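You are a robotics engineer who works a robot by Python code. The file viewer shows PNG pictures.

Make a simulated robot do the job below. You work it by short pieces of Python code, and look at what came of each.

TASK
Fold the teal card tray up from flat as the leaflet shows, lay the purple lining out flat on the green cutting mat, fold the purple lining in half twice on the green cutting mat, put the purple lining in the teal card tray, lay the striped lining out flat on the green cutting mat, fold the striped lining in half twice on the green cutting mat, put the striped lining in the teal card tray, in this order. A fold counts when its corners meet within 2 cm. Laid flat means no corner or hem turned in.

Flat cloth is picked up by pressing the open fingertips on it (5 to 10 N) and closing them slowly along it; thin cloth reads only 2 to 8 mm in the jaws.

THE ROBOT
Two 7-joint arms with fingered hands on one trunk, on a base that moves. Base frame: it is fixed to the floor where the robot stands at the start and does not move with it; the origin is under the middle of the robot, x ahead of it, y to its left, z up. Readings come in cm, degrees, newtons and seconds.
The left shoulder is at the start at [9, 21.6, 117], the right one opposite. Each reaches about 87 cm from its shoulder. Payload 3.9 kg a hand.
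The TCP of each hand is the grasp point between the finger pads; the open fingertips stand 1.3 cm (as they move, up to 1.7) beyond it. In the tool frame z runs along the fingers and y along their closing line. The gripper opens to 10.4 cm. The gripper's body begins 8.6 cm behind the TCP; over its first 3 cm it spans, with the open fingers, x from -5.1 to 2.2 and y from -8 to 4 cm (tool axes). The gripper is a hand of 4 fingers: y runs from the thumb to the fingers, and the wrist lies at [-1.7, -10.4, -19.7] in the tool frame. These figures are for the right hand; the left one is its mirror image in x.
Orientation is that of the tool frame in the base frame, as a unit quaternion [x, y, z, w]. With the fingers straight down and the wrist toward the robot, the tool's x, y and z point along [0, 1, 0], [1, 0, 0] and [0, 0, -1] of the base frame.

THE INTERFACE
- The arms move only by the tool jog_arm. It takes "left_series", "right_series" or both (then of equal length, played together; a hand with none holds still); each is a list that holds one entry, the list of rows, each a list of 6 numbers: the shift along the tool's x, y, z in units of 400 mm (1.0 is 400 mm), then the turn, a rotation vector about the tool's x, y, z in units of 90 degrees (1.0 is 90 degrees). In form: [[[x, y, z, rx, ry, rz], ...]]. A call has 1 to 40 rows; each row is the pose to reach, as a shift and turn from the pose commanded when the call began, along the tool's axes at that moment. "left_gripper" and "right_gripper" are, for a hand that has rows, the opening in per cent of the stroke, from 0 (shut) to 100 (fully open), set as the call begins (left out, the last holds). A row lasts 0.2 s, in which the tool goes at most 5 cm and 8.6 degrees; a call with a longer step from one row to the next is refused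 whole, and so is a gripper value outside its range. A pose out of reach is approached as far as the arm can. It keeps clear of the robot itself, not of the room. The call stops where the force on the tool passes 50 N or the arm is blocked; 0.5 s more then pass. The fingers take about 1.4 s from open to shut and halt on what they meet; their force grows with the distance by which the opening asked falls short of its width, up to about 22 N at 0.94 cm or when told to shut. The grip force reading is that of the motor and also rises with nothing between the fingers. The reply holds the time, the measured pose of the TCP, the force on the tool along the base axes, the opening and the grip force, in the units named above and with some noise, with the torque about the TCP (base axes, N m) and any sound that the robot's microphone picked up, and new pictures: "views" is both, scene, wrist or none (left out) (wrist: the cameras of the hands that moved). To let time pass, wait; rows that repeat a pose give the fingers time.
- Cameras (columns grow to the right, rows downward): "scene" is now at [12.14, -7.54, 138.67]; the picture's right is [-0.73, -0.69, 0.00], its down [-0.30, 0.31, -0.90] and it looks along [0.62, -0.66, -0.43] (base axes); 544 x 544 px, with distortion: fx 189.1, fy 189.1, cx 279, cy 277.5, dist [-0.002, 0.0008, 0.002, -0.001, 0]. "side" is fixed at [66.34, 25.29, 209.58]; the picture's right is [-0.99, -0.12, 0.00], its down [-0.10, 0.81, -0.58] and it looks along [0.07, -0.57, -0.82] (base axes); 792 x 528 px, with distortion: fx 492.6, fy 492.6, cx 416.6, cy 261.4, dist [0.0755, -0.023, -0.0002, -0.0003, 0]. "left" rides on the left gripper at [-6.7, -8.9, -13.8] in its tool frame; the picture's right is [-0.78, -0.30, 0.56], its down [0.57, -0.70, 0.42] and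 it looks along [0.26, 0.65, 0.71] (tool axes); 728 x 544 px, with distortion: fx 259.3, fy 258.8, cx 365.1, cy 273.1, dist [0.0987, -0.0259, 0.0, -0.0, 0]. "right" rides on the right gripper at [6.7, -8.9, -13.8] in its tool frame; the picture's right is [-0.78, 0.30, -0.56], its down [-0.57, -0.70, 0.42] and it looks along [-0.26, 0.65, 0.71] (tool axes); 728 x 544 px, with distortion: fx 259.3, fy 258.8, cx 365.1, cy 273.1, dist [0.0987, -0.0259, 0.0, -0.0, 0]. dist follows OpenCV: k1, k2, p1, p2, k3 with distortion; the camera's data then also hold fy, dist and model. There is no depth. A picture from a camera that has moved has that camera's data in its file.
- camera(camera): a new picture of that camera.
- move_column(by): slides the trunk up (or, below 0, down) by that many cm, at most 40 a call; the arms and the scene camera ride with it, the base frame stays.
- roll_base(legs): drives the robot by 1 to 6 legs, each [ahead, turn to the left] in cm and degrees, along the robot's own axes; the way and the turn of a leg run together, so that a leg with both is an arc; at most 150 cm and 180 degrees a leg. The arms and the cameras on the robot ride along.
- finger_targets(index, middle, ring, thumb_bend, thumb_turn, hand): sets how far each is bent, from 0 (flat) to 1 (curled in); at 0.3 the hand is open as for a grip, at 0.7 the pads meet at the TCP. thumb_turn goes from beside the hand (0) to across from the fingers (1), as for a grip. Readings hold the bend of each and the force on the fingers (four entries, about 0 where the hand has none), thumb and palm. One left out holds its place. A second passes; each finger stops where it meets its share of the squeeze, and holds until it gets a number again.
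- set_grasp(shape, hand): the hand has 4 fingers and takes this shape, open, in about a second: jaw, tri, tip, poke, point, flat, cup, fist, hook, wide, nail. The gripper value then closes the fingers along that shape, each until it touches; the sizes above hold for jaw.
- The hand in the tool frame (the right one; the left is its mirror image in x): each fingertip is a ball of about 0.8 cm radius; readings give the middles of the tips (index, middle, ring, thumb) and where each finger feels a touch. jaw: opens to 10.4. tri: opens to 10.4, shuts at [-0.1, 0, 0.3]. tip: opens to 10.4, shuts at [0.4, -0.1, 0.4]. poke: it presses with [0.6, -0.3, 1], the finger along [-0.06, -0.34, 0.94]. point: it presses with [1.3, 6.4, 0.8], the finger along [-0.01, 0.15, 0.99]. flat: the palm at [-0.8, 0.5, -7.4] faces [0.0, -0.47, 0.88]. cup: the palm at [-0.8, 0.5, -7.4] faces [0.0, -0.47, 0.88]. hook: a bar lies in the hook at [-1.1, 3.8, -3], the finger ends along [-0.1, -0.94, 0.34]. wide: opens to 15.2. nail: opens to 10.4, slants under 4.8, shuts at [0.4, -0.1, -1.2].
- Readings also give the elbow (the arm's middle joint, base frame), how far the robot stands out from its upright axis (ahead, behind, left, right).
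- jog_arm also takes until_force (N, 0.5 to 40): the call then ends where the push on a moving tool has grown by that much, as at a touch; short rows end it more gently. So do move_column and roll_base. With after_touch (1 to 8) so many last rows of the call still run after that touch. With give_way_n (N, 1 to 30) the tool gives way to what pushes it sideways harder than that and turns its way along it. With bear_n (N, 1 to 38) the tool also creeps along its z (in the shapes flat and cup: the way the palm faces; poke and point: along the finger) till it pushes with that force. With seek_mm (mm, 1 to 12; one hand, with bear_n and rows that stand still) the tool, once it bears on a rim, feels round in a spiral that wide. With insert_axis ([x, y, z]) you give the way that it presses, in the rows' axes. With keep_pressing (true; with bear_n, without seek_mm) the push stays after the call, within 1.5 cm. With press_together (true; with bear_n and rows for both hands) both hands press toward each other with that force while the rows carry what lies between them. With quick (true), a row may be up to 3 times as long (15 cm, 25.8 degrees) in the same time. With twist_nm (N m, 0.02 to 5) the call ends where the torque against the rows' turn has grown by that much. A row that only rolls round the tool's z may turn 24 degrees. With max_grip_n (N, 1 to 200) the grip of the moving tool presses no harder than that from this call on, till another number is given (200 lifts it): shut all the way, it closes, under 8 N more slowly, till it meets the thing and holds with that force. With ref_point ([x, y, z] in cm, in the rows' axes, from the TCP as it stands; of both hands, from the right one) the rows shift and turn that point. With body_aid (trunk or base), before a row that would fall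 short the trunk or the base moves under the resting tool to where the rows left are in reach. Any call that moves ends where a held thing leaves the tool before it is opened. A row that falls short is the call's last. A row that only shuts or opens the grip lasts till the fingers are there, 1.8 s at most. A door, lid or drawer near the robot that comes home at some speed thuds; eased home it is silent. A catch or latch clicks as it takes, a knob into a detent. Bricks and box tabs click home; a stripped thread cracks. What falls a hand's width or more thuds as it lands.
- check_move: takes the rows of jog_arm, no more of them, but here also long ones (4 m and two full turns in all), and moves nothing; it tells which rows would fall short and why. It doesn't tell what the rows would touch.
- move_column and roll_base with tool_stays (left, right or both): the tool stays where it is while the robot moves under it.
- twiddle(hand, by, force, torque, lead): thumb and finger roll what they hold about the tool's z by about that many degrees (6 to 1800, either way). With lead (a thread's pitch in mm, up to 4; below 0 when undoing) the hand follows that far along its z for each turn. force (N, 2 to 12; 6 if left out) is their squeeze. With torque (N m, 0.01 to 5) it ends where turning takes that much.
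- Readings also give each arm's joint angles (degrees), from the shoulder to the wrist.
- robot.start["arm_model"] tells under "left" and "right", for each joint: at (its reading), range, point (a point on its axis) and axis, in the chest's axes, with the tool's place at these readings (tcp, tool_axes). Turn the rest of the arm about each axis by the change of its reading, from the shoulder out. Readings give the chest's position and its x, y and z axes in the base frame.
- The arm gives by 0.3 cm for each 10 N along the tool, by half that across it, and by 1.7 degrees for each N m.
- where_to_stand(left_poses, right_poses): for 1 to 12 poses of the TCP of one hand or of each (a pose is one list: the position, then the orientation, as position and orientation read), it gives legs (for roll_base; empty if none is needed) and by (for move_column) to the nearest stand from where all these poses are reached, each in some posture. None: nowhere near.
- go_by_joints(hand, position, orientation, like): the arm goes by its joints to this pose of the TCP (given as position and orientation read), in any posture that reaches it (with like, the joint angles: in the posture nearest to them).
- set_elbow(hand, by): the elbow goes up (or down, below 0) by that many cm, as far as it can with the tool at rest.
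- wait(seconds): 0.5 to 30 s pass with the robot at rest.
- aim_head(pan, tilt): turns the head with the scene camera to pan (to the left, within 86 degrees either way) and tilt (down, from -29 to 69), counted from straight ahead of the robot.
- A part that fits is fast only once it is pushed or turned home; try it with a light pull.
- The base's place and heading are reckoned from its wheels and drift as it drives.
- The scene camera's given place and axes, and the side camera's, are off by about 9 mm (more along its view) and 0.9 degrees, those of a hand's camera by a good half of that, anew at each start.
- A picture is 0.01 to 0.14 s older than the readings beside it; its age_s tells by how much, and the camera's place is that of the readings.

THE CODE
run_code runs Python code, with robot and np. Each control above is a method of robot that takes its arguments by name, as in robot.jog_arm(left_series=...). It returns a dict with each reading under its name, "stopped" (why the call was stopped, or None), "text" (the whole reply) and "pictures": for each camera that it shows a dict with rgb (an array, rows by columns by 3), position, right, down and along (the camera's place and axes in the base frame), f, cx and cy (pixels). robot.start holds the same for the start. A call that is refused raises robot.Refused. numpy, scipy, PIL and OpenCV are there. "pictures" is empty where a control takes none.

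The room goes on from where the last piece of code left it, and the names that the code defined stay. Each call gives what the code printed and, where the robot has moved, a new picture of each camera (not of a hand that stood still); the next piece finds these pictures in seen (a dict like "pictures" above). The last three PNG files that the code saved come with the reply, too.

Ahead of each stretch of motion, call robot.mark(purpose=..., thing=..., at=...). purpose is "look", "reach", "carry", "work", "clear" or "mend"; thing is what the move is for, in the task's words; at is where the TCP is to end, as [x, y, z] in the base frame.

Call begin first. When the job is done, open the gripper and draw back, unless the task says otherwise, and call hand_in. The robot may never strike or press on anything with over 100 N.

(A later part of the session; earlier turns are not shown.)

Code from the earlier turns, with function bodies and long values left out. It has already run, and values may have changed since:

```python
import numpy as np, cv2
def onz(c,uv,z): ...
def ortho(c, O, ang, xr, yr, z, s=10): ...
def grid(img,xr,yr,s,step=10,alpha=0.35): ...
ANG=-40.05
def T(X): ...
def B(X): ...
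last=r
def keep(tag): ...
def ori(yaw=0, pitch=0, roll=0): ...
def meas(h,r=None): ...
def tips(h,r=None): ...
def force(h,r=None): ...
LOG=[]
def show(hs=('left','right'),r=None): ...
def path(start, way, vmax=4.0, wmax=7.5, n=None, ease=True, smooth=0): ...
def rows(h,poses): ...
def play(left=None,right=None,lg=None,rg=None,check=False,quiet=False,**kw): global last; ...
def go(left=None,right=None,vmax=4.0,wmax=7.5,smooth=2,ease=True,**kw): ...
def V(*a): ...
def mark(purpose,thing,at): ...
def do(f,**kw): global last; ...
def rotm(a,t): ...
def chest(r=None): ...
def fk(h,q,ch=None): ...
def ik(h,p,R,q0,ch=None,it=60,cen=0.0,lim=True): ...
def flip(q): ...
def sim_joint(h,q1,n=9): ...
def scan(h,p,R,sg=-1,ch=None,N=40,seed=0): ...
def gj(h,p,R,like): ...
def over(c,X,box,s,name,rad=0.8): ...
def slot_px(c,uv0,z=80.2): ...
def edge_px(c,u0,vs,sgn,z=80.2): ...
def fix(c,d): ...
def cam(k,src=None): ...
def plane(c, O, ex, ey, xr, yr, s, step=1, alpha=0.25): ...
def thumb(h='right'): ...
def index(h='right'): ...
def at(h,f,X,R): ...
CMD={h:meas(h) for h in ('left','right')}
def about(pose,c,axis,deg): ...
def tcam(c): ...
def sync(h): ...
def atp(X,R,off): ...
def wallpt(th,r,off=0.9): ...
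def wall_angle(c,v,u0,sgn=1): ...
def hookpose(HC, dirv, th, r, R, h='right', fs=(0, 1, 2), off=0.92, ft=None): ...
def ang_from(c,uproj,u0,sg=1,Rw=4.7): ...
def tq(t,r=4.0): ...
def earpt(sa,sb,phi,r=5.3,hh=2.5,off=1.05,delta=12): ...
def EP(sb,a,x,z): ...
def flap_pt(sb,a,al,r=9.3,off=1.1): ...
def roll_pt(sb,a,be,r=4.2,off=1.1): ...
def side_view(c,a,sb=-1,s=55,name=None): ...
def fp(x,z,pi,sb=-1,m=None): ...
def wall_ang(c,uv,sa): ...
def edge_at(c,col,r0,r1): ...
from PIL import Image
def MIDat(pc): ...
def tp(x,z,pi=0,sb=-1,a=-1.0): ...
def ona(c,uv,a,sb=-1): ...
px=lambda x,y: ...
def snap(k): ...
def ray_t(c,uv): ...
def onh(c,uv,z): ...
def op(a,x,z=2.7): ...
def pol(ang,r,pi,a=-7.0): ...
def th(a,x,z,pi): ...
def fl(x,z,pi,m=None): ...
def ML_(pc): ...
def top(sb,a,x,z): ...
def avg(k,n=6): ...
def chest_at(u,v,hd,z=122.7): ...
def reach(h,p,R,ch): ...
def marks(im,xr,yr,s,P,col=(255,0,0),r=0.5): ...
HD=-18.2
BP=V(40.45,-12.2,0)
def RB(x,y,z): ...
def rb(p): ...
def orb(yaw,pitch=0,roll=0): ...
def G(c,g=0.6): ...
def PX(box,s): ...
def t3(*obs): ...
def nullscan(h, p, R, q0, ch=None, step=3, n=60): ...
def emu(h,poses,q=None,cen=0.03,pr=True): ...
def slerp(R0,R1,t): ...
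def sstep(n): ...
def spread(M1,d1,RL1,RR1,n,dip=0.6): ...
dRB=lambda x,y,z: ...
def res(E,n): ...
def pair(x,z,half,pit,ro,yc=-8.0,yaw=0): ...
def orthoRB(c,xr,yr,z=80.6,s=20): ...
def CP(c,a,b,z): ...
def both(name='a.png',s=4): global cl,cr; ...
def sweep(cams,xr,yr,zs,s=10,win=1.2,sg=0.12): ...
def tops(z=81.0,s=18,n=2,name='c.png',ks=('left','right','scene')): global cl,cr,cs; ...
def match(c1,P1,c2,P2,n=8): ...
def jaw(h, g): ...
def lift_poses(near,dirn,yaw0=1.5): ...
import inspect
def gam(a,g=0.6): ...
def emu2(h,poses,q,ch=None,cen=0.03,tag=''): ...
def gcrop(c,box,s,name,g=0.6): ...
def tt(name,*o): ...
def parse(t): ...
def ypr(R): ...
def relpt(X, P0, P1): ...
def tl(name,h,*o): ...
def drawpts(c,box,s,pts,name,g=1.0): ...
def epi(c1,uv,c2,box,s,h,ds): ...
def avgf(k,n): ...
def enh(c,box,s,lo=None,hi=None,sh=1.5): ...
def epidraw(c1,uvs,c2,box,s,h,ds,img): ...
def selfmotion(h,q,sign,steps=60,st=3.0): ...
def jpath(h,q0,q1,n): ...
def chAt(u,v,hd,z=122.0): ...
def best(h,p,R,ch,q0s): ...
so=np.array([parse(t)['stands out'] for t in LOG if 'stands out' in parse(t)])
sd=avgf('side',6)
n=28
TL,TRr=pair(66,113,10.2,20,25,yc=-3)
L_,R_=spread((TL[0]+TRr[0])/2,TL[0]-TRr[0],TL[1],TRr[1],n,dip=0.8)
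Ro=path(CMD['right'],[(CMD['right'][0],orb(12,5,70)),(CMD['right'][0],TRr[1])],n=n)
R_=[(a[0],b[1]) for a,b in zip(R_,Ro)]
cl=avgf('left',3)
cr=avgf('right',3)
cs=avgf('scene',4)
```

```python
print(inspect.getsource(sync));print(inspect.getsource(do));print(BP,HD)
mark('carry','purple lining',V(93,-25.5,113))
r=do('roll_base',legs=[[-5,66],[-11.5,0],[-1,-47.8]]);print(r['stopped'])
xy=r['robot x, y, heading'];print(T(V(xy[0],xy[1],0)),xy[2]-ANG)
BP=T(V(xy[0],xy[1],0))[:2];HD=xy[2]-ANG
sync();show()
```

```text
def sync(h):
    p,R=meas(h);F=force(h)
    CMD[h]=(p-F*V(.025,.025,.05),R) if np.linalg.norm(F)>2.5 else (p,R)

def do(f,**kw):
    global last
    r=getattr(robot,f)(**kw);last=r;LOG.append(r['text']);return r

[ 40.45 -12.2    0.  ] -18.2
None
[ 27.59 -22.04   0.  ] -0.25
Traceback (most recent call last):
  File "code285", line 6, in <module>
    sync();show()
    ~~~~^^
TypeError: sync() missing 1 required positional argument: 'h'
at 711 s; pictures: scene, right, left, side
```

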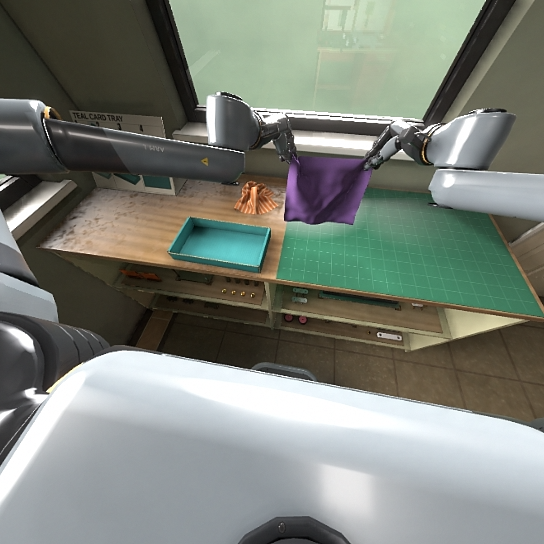

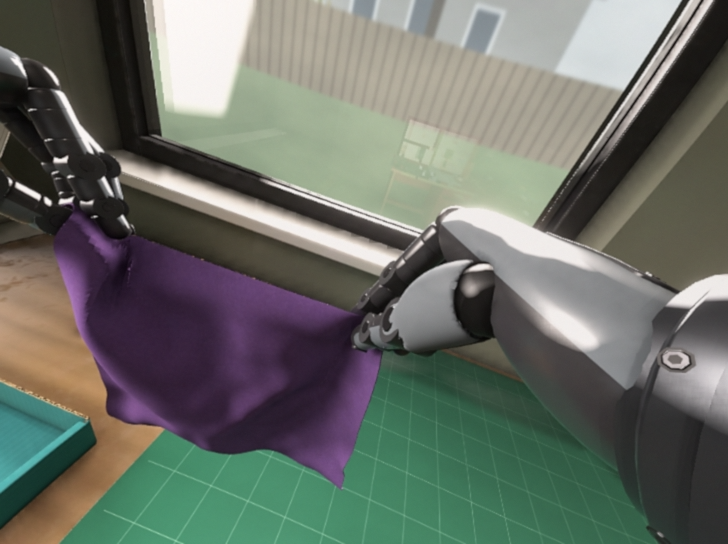

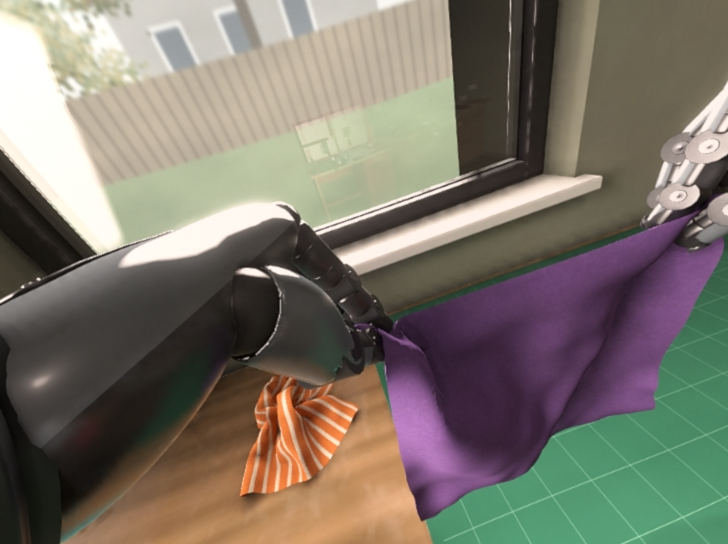

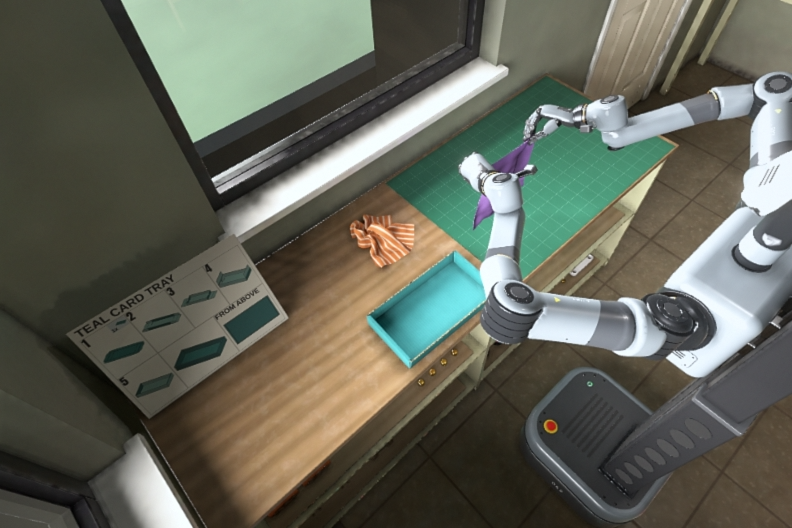

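```python
BP=np.array([BP[0],BP[1],0.]) if False else BP
for h in ('left','right'): sync(h)
show()
def orthoT(c,ur,vr,z=80.4,s=20): return ortho(c,B(V(0,0,0))[:2],ANG,ur,vr,z,s)
def topT(ur,vr,z=80.5,s=12,n=3,name='c.png',ks=('left','right','scene'),step=5,fresh=True):
    global cl,cr,cs
    C={k:(avgf(k,n) if fresh else {'left':cl,'right':cr,'scene':cs}[k]) for k in ks};cl=C.get('left',cl);cr=C.get('right',cr);cs=C.get('scene',cs)
    Image.fromarray(np.hstack([grid(orthoT(C[k],ur,vr,z,s),ur,vr,s,step,0.25) for k in ks])).save(name)
topT((64,112),(-50,0),80.3,10.5,4)
```

```text
t 710.5 stopped None ['stops so far: 2, the hardest at 71 N']
  left p [ 93.51 -15.36 112.84] ypr [  0.1  19.6 -24.9] F [-0.3 -0.9 -0.5] open 0.0 grip 11.3 ff [0.0, 0.0, 0.0, 0.0, 0.1, 0.1] elb [ 55.  20. 131.] q [ 93  73 -98 115  30 -33 110]
  right p [ 93.05 -35.35 113.06] ypr [-0.1 20.1 25.3] F [-0.2  0.5  0.5] open 0.0 grip 11.1 ff [0.0, 0.0, 0.1, 0.0, 0.1, 0.0] elb [ 51. -68. 132.] q [  93   82 -100  117   31  -26  106]
at 711 s; pictures: c.png
```

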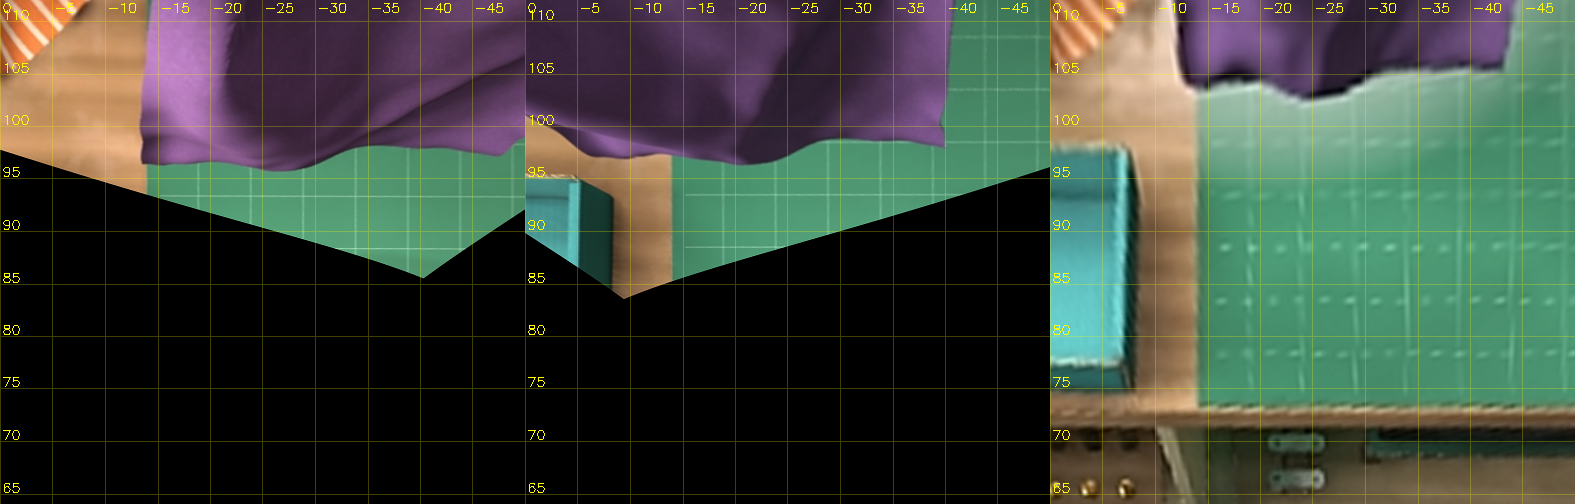

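```python
def pairT(u,z,half,pit,ro,vc=-29.7,yaw=0):
    return (V(u,vc+half,z),ori(-yaw,pit,-ro)),(V(u,vc-half,z),ori(yaw,pit,ro))
WP=[pairT(104,110,9.9,22,22),pairT(104.5,106.5,9.9,23,21),pairT(96,98,9.95,26,19),pairT(84,87,10.0,32,16),pairT(79.5,83.8,10.0,35,14),pairT(77,83.0,10.0,36,14)]
n=34
L_=path(CMD['left'],[w[0] for w in WP],n=n,smooth=2);R_=path(CMD['right'],[w[1] for w in WP],n=n,smooth=2)
print(np.round([np.linalg.norm(a[0]-b[0]) for a,b in zip(L_,R_)],1))
emu2('right',R_,last['right_joint angles']);emu2('left',L_,last['left_joint angles'])
c=play(left=L_,right=R_,check=True)
if c['text'].startswith('every'):
    mark('work','purple lining',WP[-1][1][0])
    play(left=L_,right=R_)
    topT((68,108),(-50,-10),80.5,13,3)
    Image.fromarray(np.hstack([gcrop(cl,(280,230,530,450),3.2,None,0.8),gcrop(cr,(200,230,450,450),3.2,None,0.7)])).save('a.png')
```

```text
[20.  19.9 19.9 19.9 19.8 19.8 19.8 19.7 19.8 19.8 19.8 19.8 19.8 19.8 19.9 19.9 19.9 19.9 19.9 19.9 19.9 19.9 20.  20.  20.  20.  20.  20.  20.
 20.  20.  20.  20.  20. ]
 right end [-15.  43. -31. 106. -71. -19. 117.] maxstep 6 err 0.0 margin 29 elb [ 29. -63. 100.]
 left end [ 15.  42. -70. 104. -55. -54. 114.] maxstep 4 err 0.0 margin 30 elb [ 43.  17. 100.]
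every row is in reach
left fingertips at the last pose, as now bent (base frame): [[46.2, -65.5, 82.8], [47.5, -64.3, 82.5], [48.6, -62.8, 82.3], [46.1, -64.2, 82.1]]
right fingertips at the last pose, as now bent (base frame): [[34.2, -79.7, 83.0], [33.4, -81.3, 82.6], [31.9, -82.5, 82.5], [33.0, -79.8, 82.1]]
t 718.1 stopped stopped in row 32 (left hand): the force on the tool passed its limit at 70 N (the readings are from after the stop); the commanded pose is now the measured one ["left joints allow a turn about the tool's z of: [110.0, -130.0]", "right joints allow a turn about the tool's z of: [150.0, -40.0]", 'stops so far: 3, the hardest at 71 N', 'stopped in row 32 (left hand): the force on the tool passed its limit at 70 N (the readings are from after the stop); the commanded pose is now the measured one']
  left p [ 82.03 -19.53  85.29] ypr [  0.4  33.1 -15.3] F [-1.2 -0.2 -0.2] open 0.0 grip 11.1 ff [0.0, 0.1, 0.0, 0.0, 0.0, 0.1] elb [ 56.  17. 111.] q [  52   50 -100  106  -34  -64  133]
  right p [ 81.93 -39.83  85.4 ] ypr [ 0.2 33.5 15. ] F [0.3 2.  0.1] open 0.0 grip 11.0 ff [0.0, 0.1, 0.0, 0.0, 0.0, 0.0] elb [ 43. -70. 111.] q [ 22  68 -69 107 -53 -38 136]
at 725 s; hardest force stop 70 N; pictures: scene, right, left, side, c.png, a.png
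```

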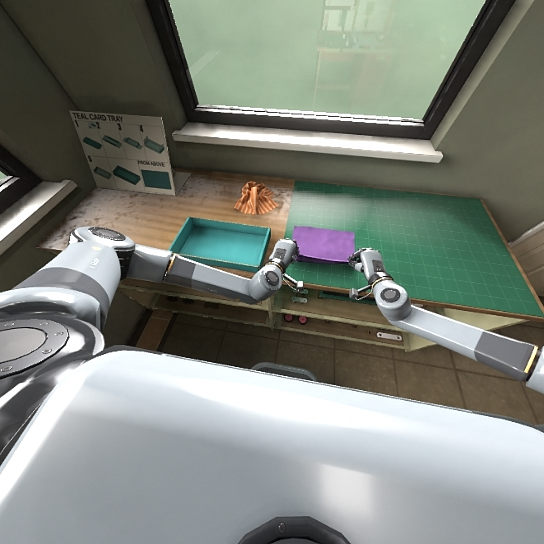

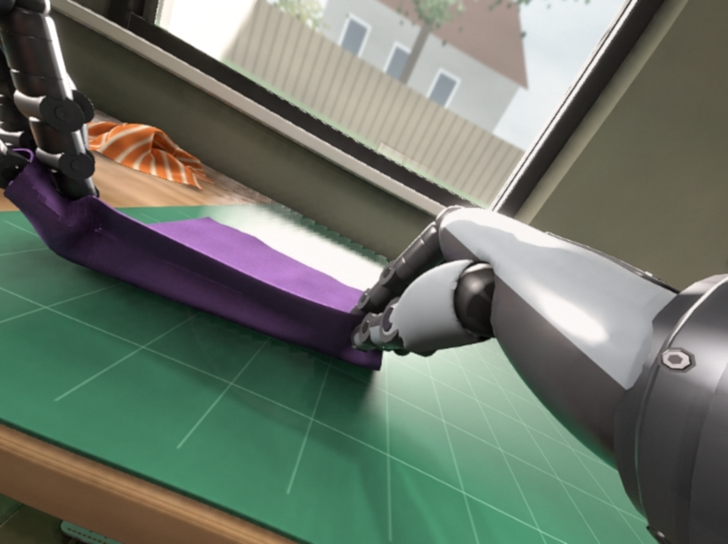

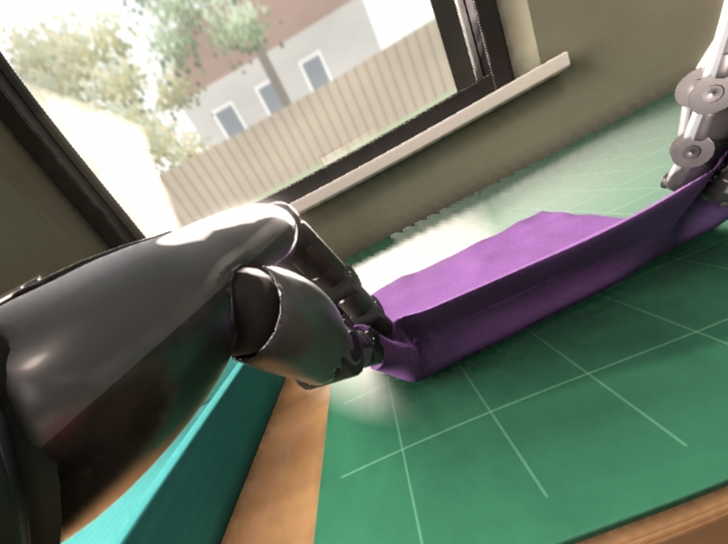

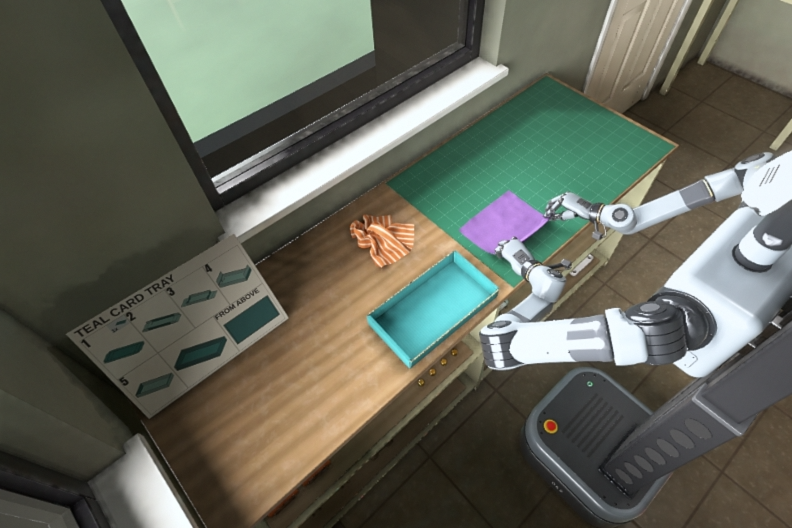

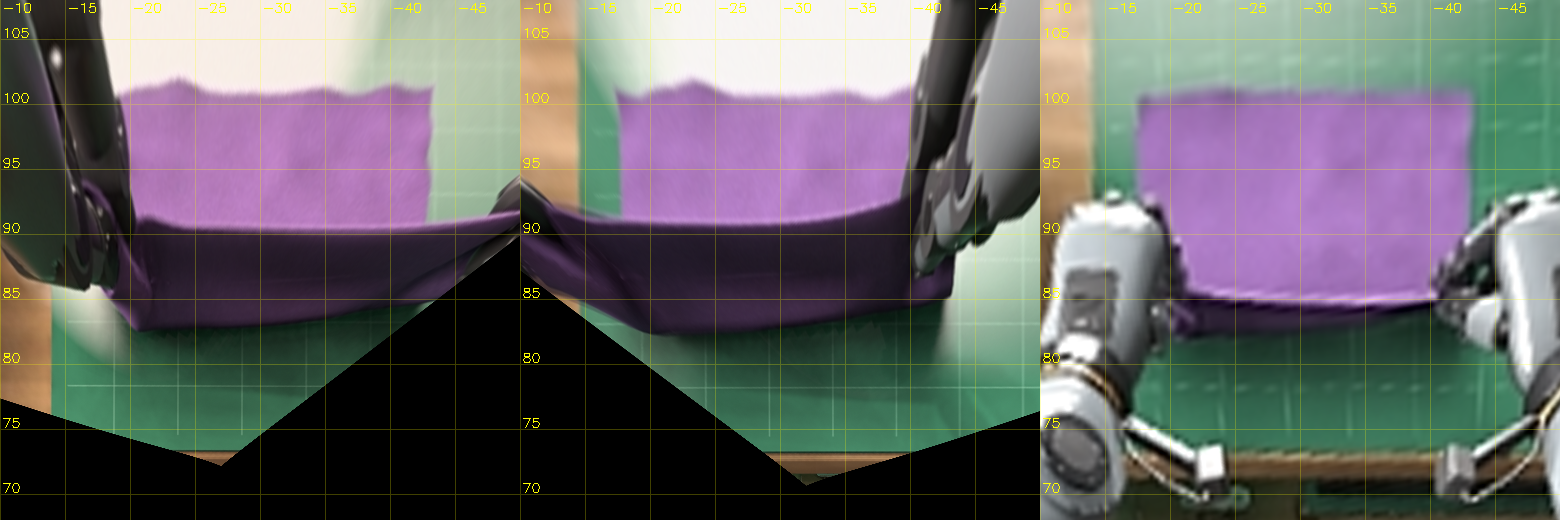

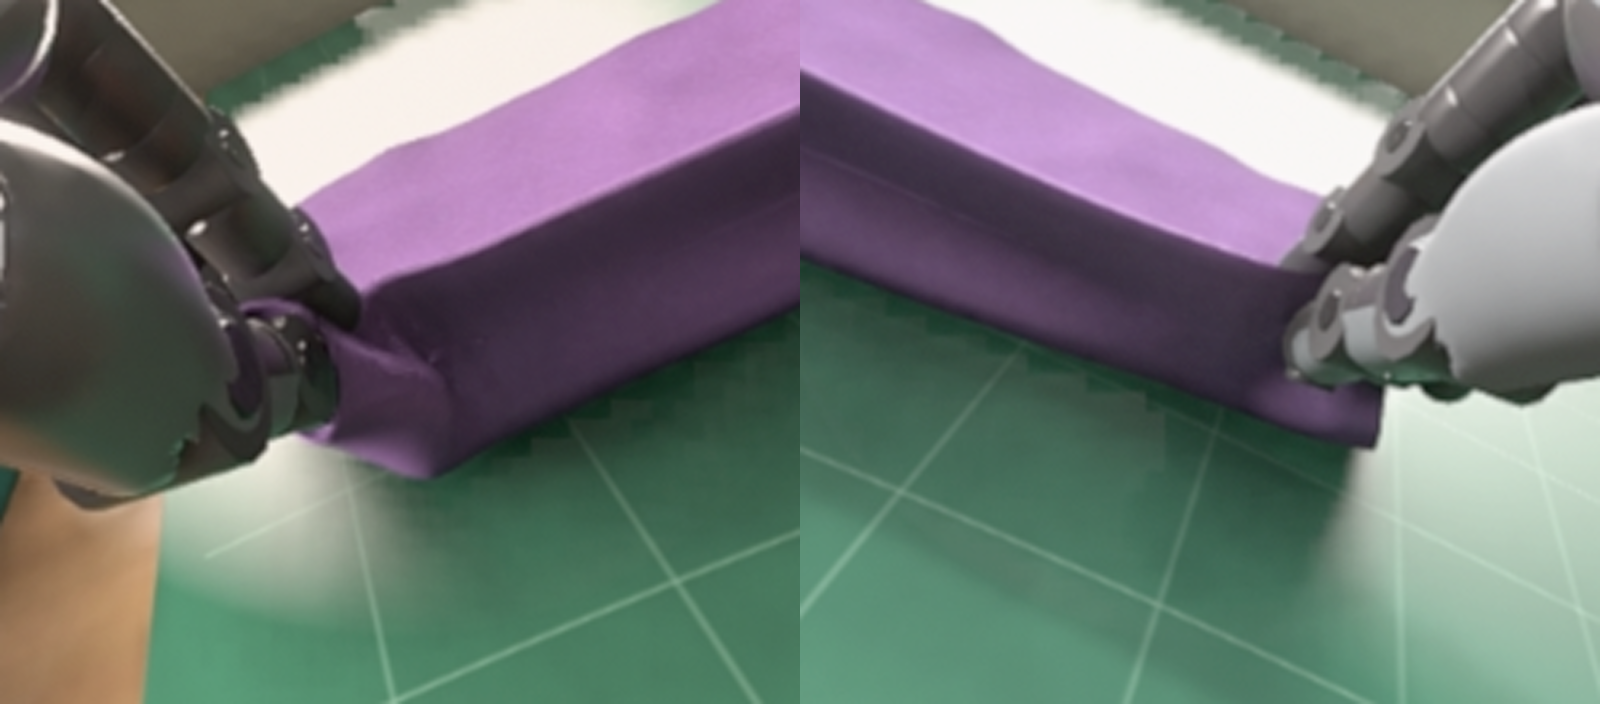

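```python
print(last['text'][:1500])
print([ (rb(p).round(1)+V(BP[0],BP[1],0)).tolist() for p,_ in L_[28:33]])
print(tips('left'),tips('right'))
sd2=avgf('side',6)
Image.fromarray(np.hstack([gcrop(sd,(355,235,535,380),4.3,None,0.8),gcrop(sd2,(355,235,535,380),4.3,None,0.8)])).save('a.png')
```

```text
time_s: 718.1
left_position: [50.23, -67.73, 85.29]
left_orientation: [0.877, 0.368, 0.004, 0.31]
left_contact_force: [-1.1, 0.6, -0.2]
left_wrist_torque: [0.0, 0.01, -0.04]
left_opening: 0.0
left_grip_force: 11.1
left_shape: jaw
left_bend: [0.7, 0.71, 0.72, 0.7, 1.0]
left_finger forces: [0.0, 0.1, 0.0, 0.0, 0.0, 0.1]
left_fingertips: [[-0.65, 0.2, 0.43], [1.12, 0.31, 0.38], [2.89, 0.1, -0.07], [0.21, -0.86, 0.4]]
left_joint angles: [51.7, 49.6, -100.0, 106.0, -34.2, -63.5, 133.4]
left_elbow: [54.0, -23.03, 110.91]
right_position: [37.09, -83.21, 85.4]
right_orientation: [0.845, 0.435, 0.234, 0.206]
right_contact_force: [1.5, 1.3, 0.1]
right_wrist_torque: [0.01, 0.0, 0.04]
right_opening: 0.0
right_grip_force: 11.0
right_shape: jaw
right_bend: [0.68, 0.7, 0.72, 0.7, 1.0]
right_finger forces: [0.0, 0.1, 0.0, 0.0, 0.0, 0.0]
right_fingertips: [[0.64, 0.35, 0.46], [-1.1, 0.54, 0.67], [-2.9, 0.13, 0.01], [-0.15, -0.85, 0.53]]
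right_joint angles: [22.1, 68.5, -69.0, 107.3, -53.0, -38.3, 135.9]
right_elbow: [-11.73, -81.15, 110.74]
left joints allow a turn about the tool's z of: [110.0, -130.0]
right joints allow a turn about the tool's z of: [150.0, -40.0]
trunk travel left (down, up): [-67.5, 26.5]
robot x, y, heading: [6.94, -34.62, -40.3]
stands out: [57.6, 24.4, 47.1, 54.4]
chest position: [6.8, -34.53, 122.13]
chest axes: [[0.7616, -0.6481, -0.0006], [0.6481, 0.7616, -0.0003], [0.0006, -0.0002, 1.0]]
head pan, tilt: [10.0, 60.0]
stops so far: 3, the hardest at 71 N
stopped in r
Traceback (most recent call last):
  File "code288", line 2, in <module>
    print([ (rb(p).round(1)+V(BP[0],BP[1],0)).tolist() for p,_ in L_[28:33]])
             ~~^^^
  File "code136", line 3, in rb
    def rb(p): return Rot.from_euler('z',-HD,degrees=True).apply(np.array(p)-BP)
                                                                 ~~~~~~~~~~~^~~
ValueError: operands could not be broadcast together with shapes (3,) (2,)
at 725 s; pictures: none, as the robot has not moved
```

```python
BP=np.array([BP[0],BP[1],0.])
print(np.round([p for p,_ in L_[27:34]],1))
print(tips('left'),tips('right'))
sd2=avgf('side',6)
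Image.fromarray(np.hstack([gcrop(sd,(355,235,535,380),4.3,None,0.8),gcrop(sd2,(355,235,535,380),4.3,None,0.8)])).save('a.png')
for i,t in enumerate(LOG):
    if 'passed its limit' in t: d=parse(t);print(i,d['time_s'],[l for l in t.split('\n') if l.startswith('stopped') or 'sound' in l])
```

```text
[[ 84.  -19.7  87.1]
 [ 82.7 -19.7  86.1]
 [ 81.4 -19.7  85.2]
 [ 80.1 -19.7  84.3]
 [ 78.8 -19.7  83.7]
 [ 77.8 -19.7  83.3]
 [ 77.  -19.7  83. ]]
[[ 82.33 -20.27  85.2 ]
 [ 82.65 -18.54  84.9 ]
 [ 82.49 -16.72  84.76]
 [ 81.55 -19.43  84.45]] [[ 82.38 -39.09  85.36]
 [ 82.9  -40.72  84.92]
 [ 82.46 -42.63  84.84]
 [ 81.53 -39.84  84.47]]
132 397.3 ['stopped in row 7 (right hand): the force on the tool passed its limit at 68 N (the readings are from after the stop); the commanded pose is now the measured one']
139 422.0 ['stopped in row 5 (left hand): the force on the tool passed its limit at 71 N (the readings are from after the stop); the commanded pose is now the measured one']
220 718.1 ['stopped in row 32 (left hand): the force on the tool passed its limit at 70 N (the readings are from after the stop); the commanded pose is now the measured one']
at 733 s; pictures: a.png
```

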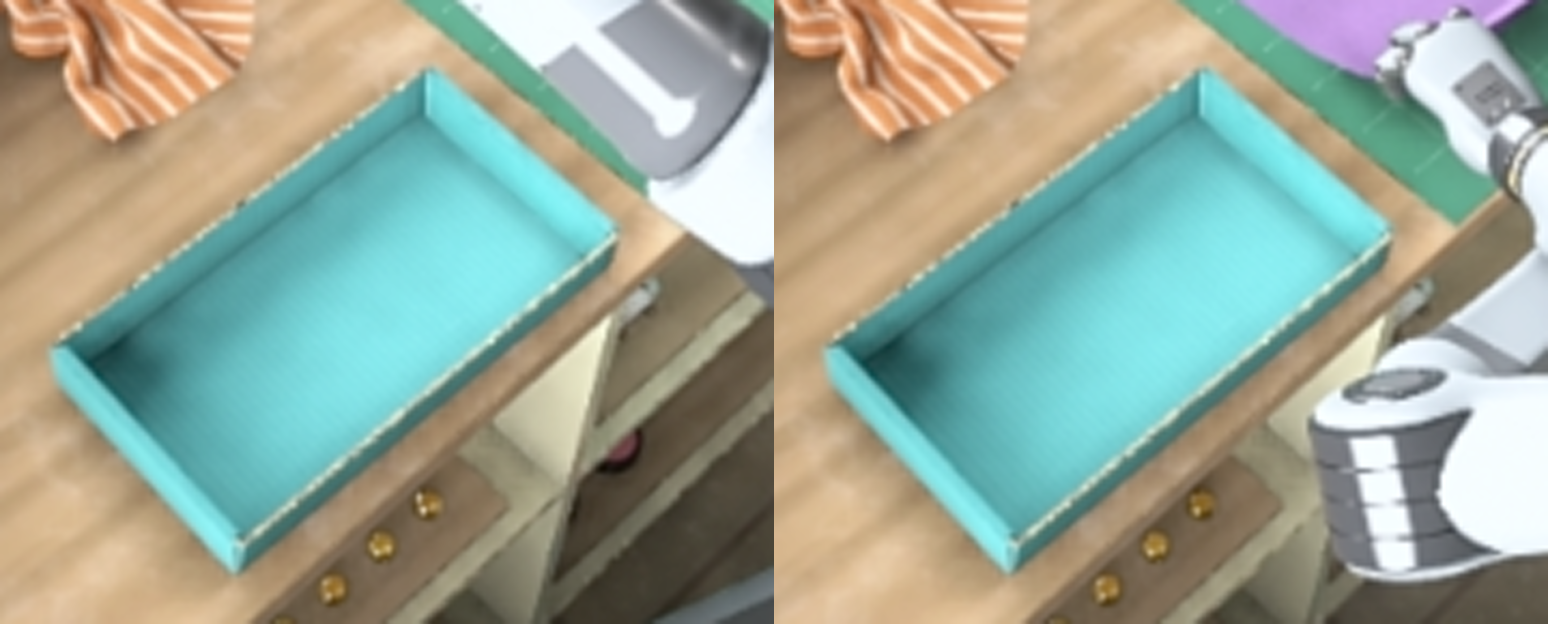

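```python
WP=[pairT(79.5,83.8,9.85,35,14),pairT(76.8,83.0,9.85,36,14)]
mark('work','purple lining',WP[-1][1][0])
go(left=[w[0] for w in WP],right=[w[1] for w in WP],vmax=1.3,lg=0,rg=0,max_grip_n=8)
cl=snap('left');cr=snap('right');cs=snap('scene')
topT((68,108),(-50,-10),80.5,13,fresh=False)
Image.fromarray(np.hstack([gcrop(cl,(280,230,530,450),3.2,None,0.8),gcrop(cr,(200,230,450,450),3.2,None,0.7)])).save('a.png')
```

```text
t 735.3 stopped None ["left joints allow a turn about the tool's z of: [160.0, -130.0]", "right joints allow a turn about the tool's z of: [160.0, -140.0]", 'stops so far: 3, the hardest at 71 N']
  left p [ 76.55 -20.03  82.99] ypr [  0.2  35.8 -14.1] F [ 0.   0.4 -0.4] open 0.0 grip 8.6 ff [0.1, 0.0, 0.0, 0.0, 0.1, 0.1] elb [ 55.  17. 108.] q [  46   47 -103  108  -42  -72  134]
  right p [ 76.64 -39.42  83.07] ypr [ 0.1 35.8 14.3] F [-0.3  0.2  0.4] open 0.0 grip 7.7 ff [0.1, 0.0, 0.0, 0.0, 0.0, 0.2] elb [ 41. -70. 110.] q [ 15  68 -70 109 -64 -45 139]
at 737 s; pictures: scene, right, left, side, c.png, a.png
```

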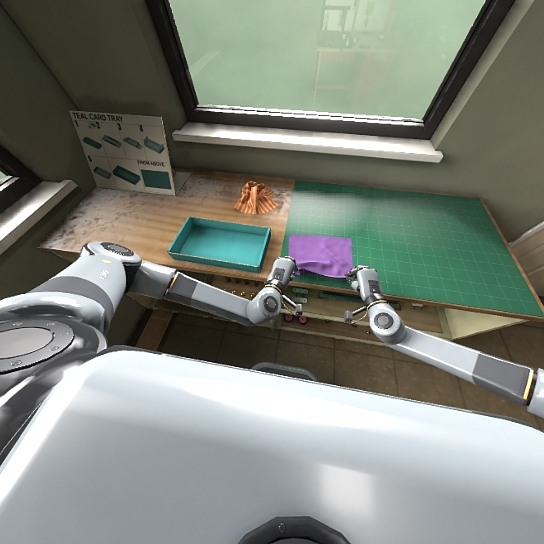

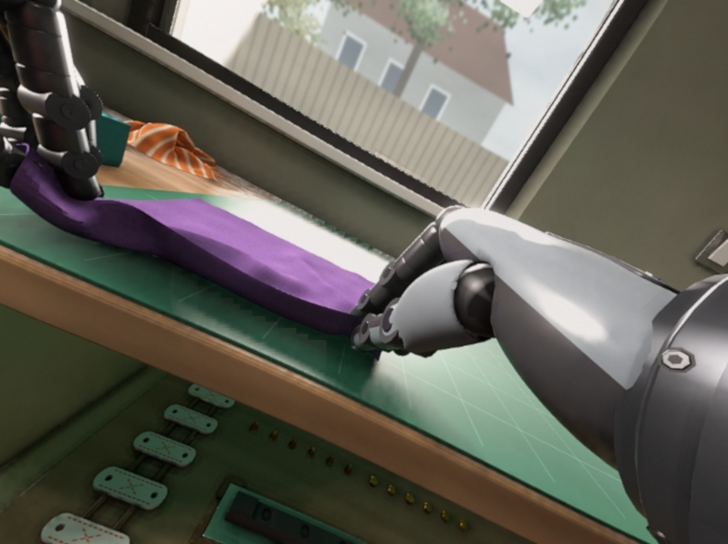

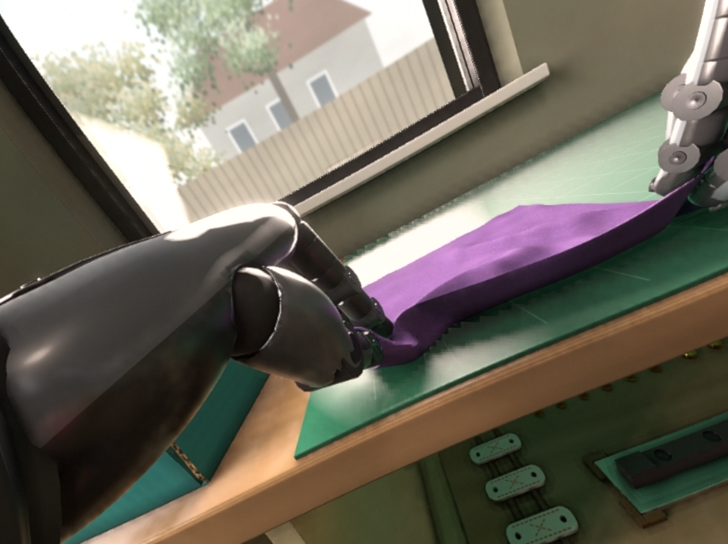

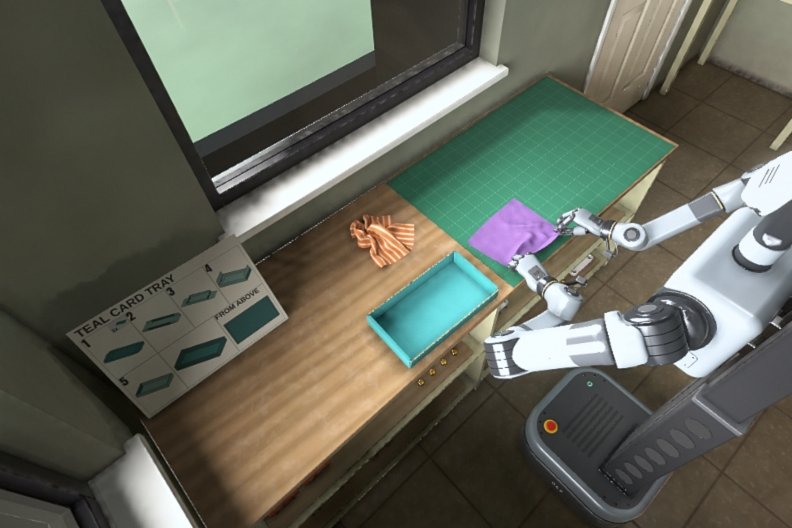

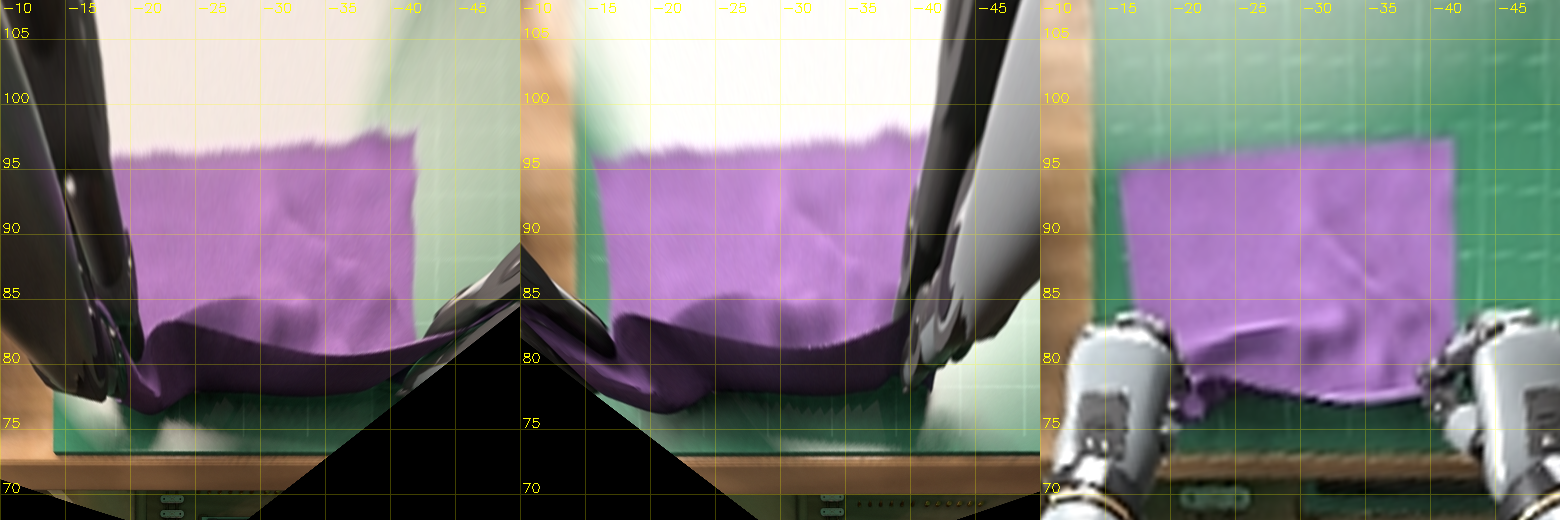

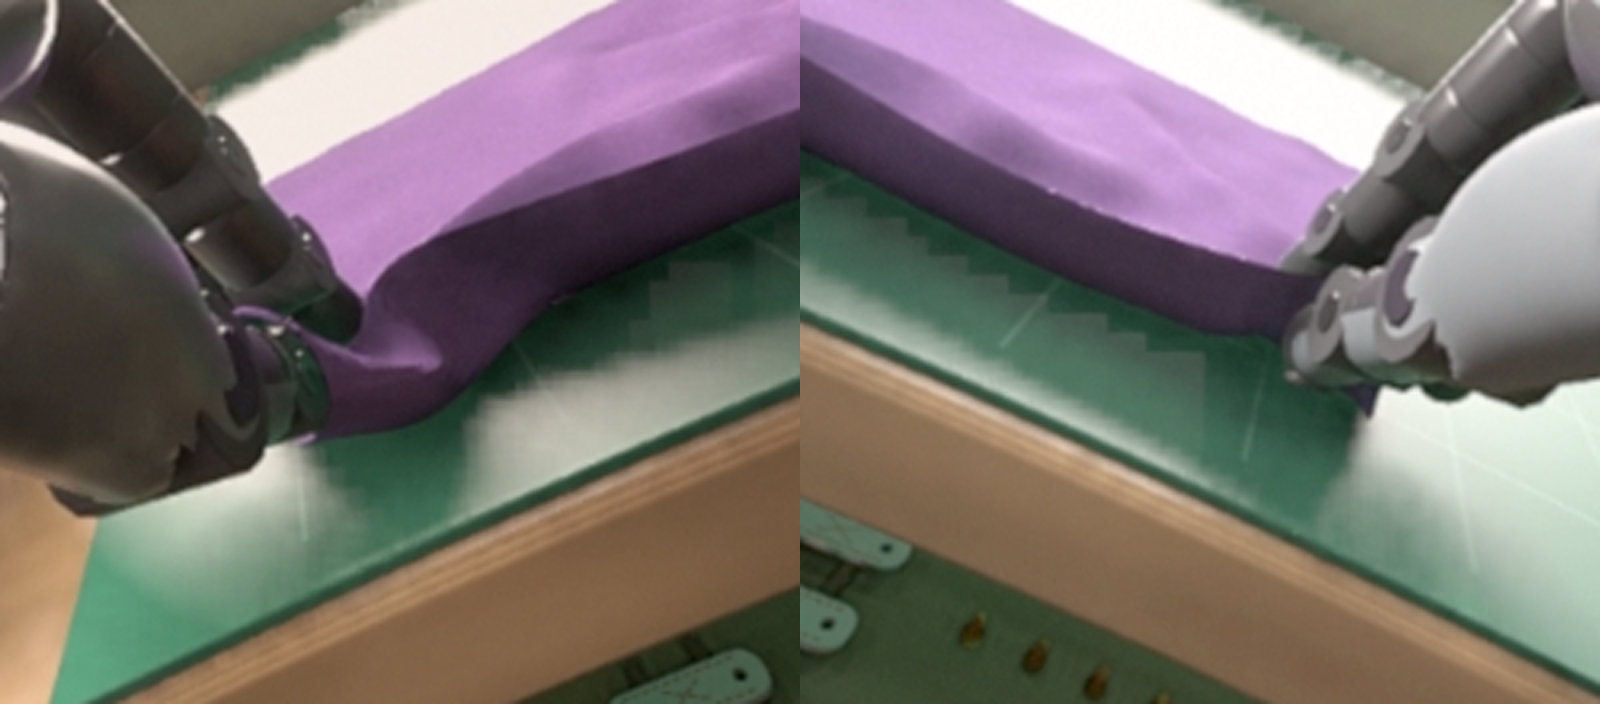

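```python
LA=(V(73.6,-19.7,83.1),ori(0,38,-12));RA=(V(73.0,-39.6,82.7),ori(0,38,12))
mark('mend','purple lining',V(67.5,-18,80.5))
go(left=[LA],right=[RA],vmax=1.2)
LB=[(V(72.6,-19.3,83.2),ori(0,39,-12)),(V(69.5,-18.2,82.2),ori(0,44,-10)),(V(66.8,-17.8,80.8),ori(0,48,-8))]
play(left=[LA]*2+path(LA,LB,n=8,smooth=1),lg=45)
cl=snap('left');cr=snap('right');cs=snap('scene')
topT((62,102),(-50,-10),80.5,13,fresh=False)
Image.fromarray(np.hstack([gcrop(cl,(280,230,530,450),3.2,None,0.8),gcrop(cr,(0,100,450,450),2.0115,None,0.7)[:704]])).save('a.png')
```

```text
t 739.2 stopped None ["left joints allow a turn about the tool's z of: [160.0, -130.0]", "right joints allow a turn about the tool's z of: [160.0, -140.0]", 'stops so far: 3, the hardest at 71 N']
  left p [ 73.32 -19.77  83.13] ypr [ -0.   38.1 -12. ] F [ 0.1 -0.6 -0.2] open 0.0 grip 8.3 ff [0.0, 0.0, 0.0, 0.0, 0.0, 0.1] elb [ 54.  17. 107.] q [  44   46 -105  110  -45  -79  131]
  right p [ 73.07 -39.34  82.82] ypr [-0.1 38.  12.2] F [0.6 0.  0.1] open 0.0 grip 7.4 ff [0.0, 0.1, 0.0, 0.0, 0.0, 0.0] elb [ 39. -70. 110.] q [ 11  69 -72 112 -68 -52 139]
t 742.7 stopped None ["left joints allow a turn about the tool's z of: [190.0, -120.0]", 'stops so far: 3, the hardest at 71 N']
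  left p [ 66.57 -17.95  80.92] ypr [ 0.3 48.1 -8. ] F [-0.7 -0.3 -0.5] open 4.73 grip 0.1 ff [0.0, 0.1, 0.0, 0.0, 0.1, 0.0] elb [ 51.  16. 103.] q [  35   42 -111  104  -60  -94  132]
at 743 s; pictures: scene, right, left, side, c.png, a.png
```

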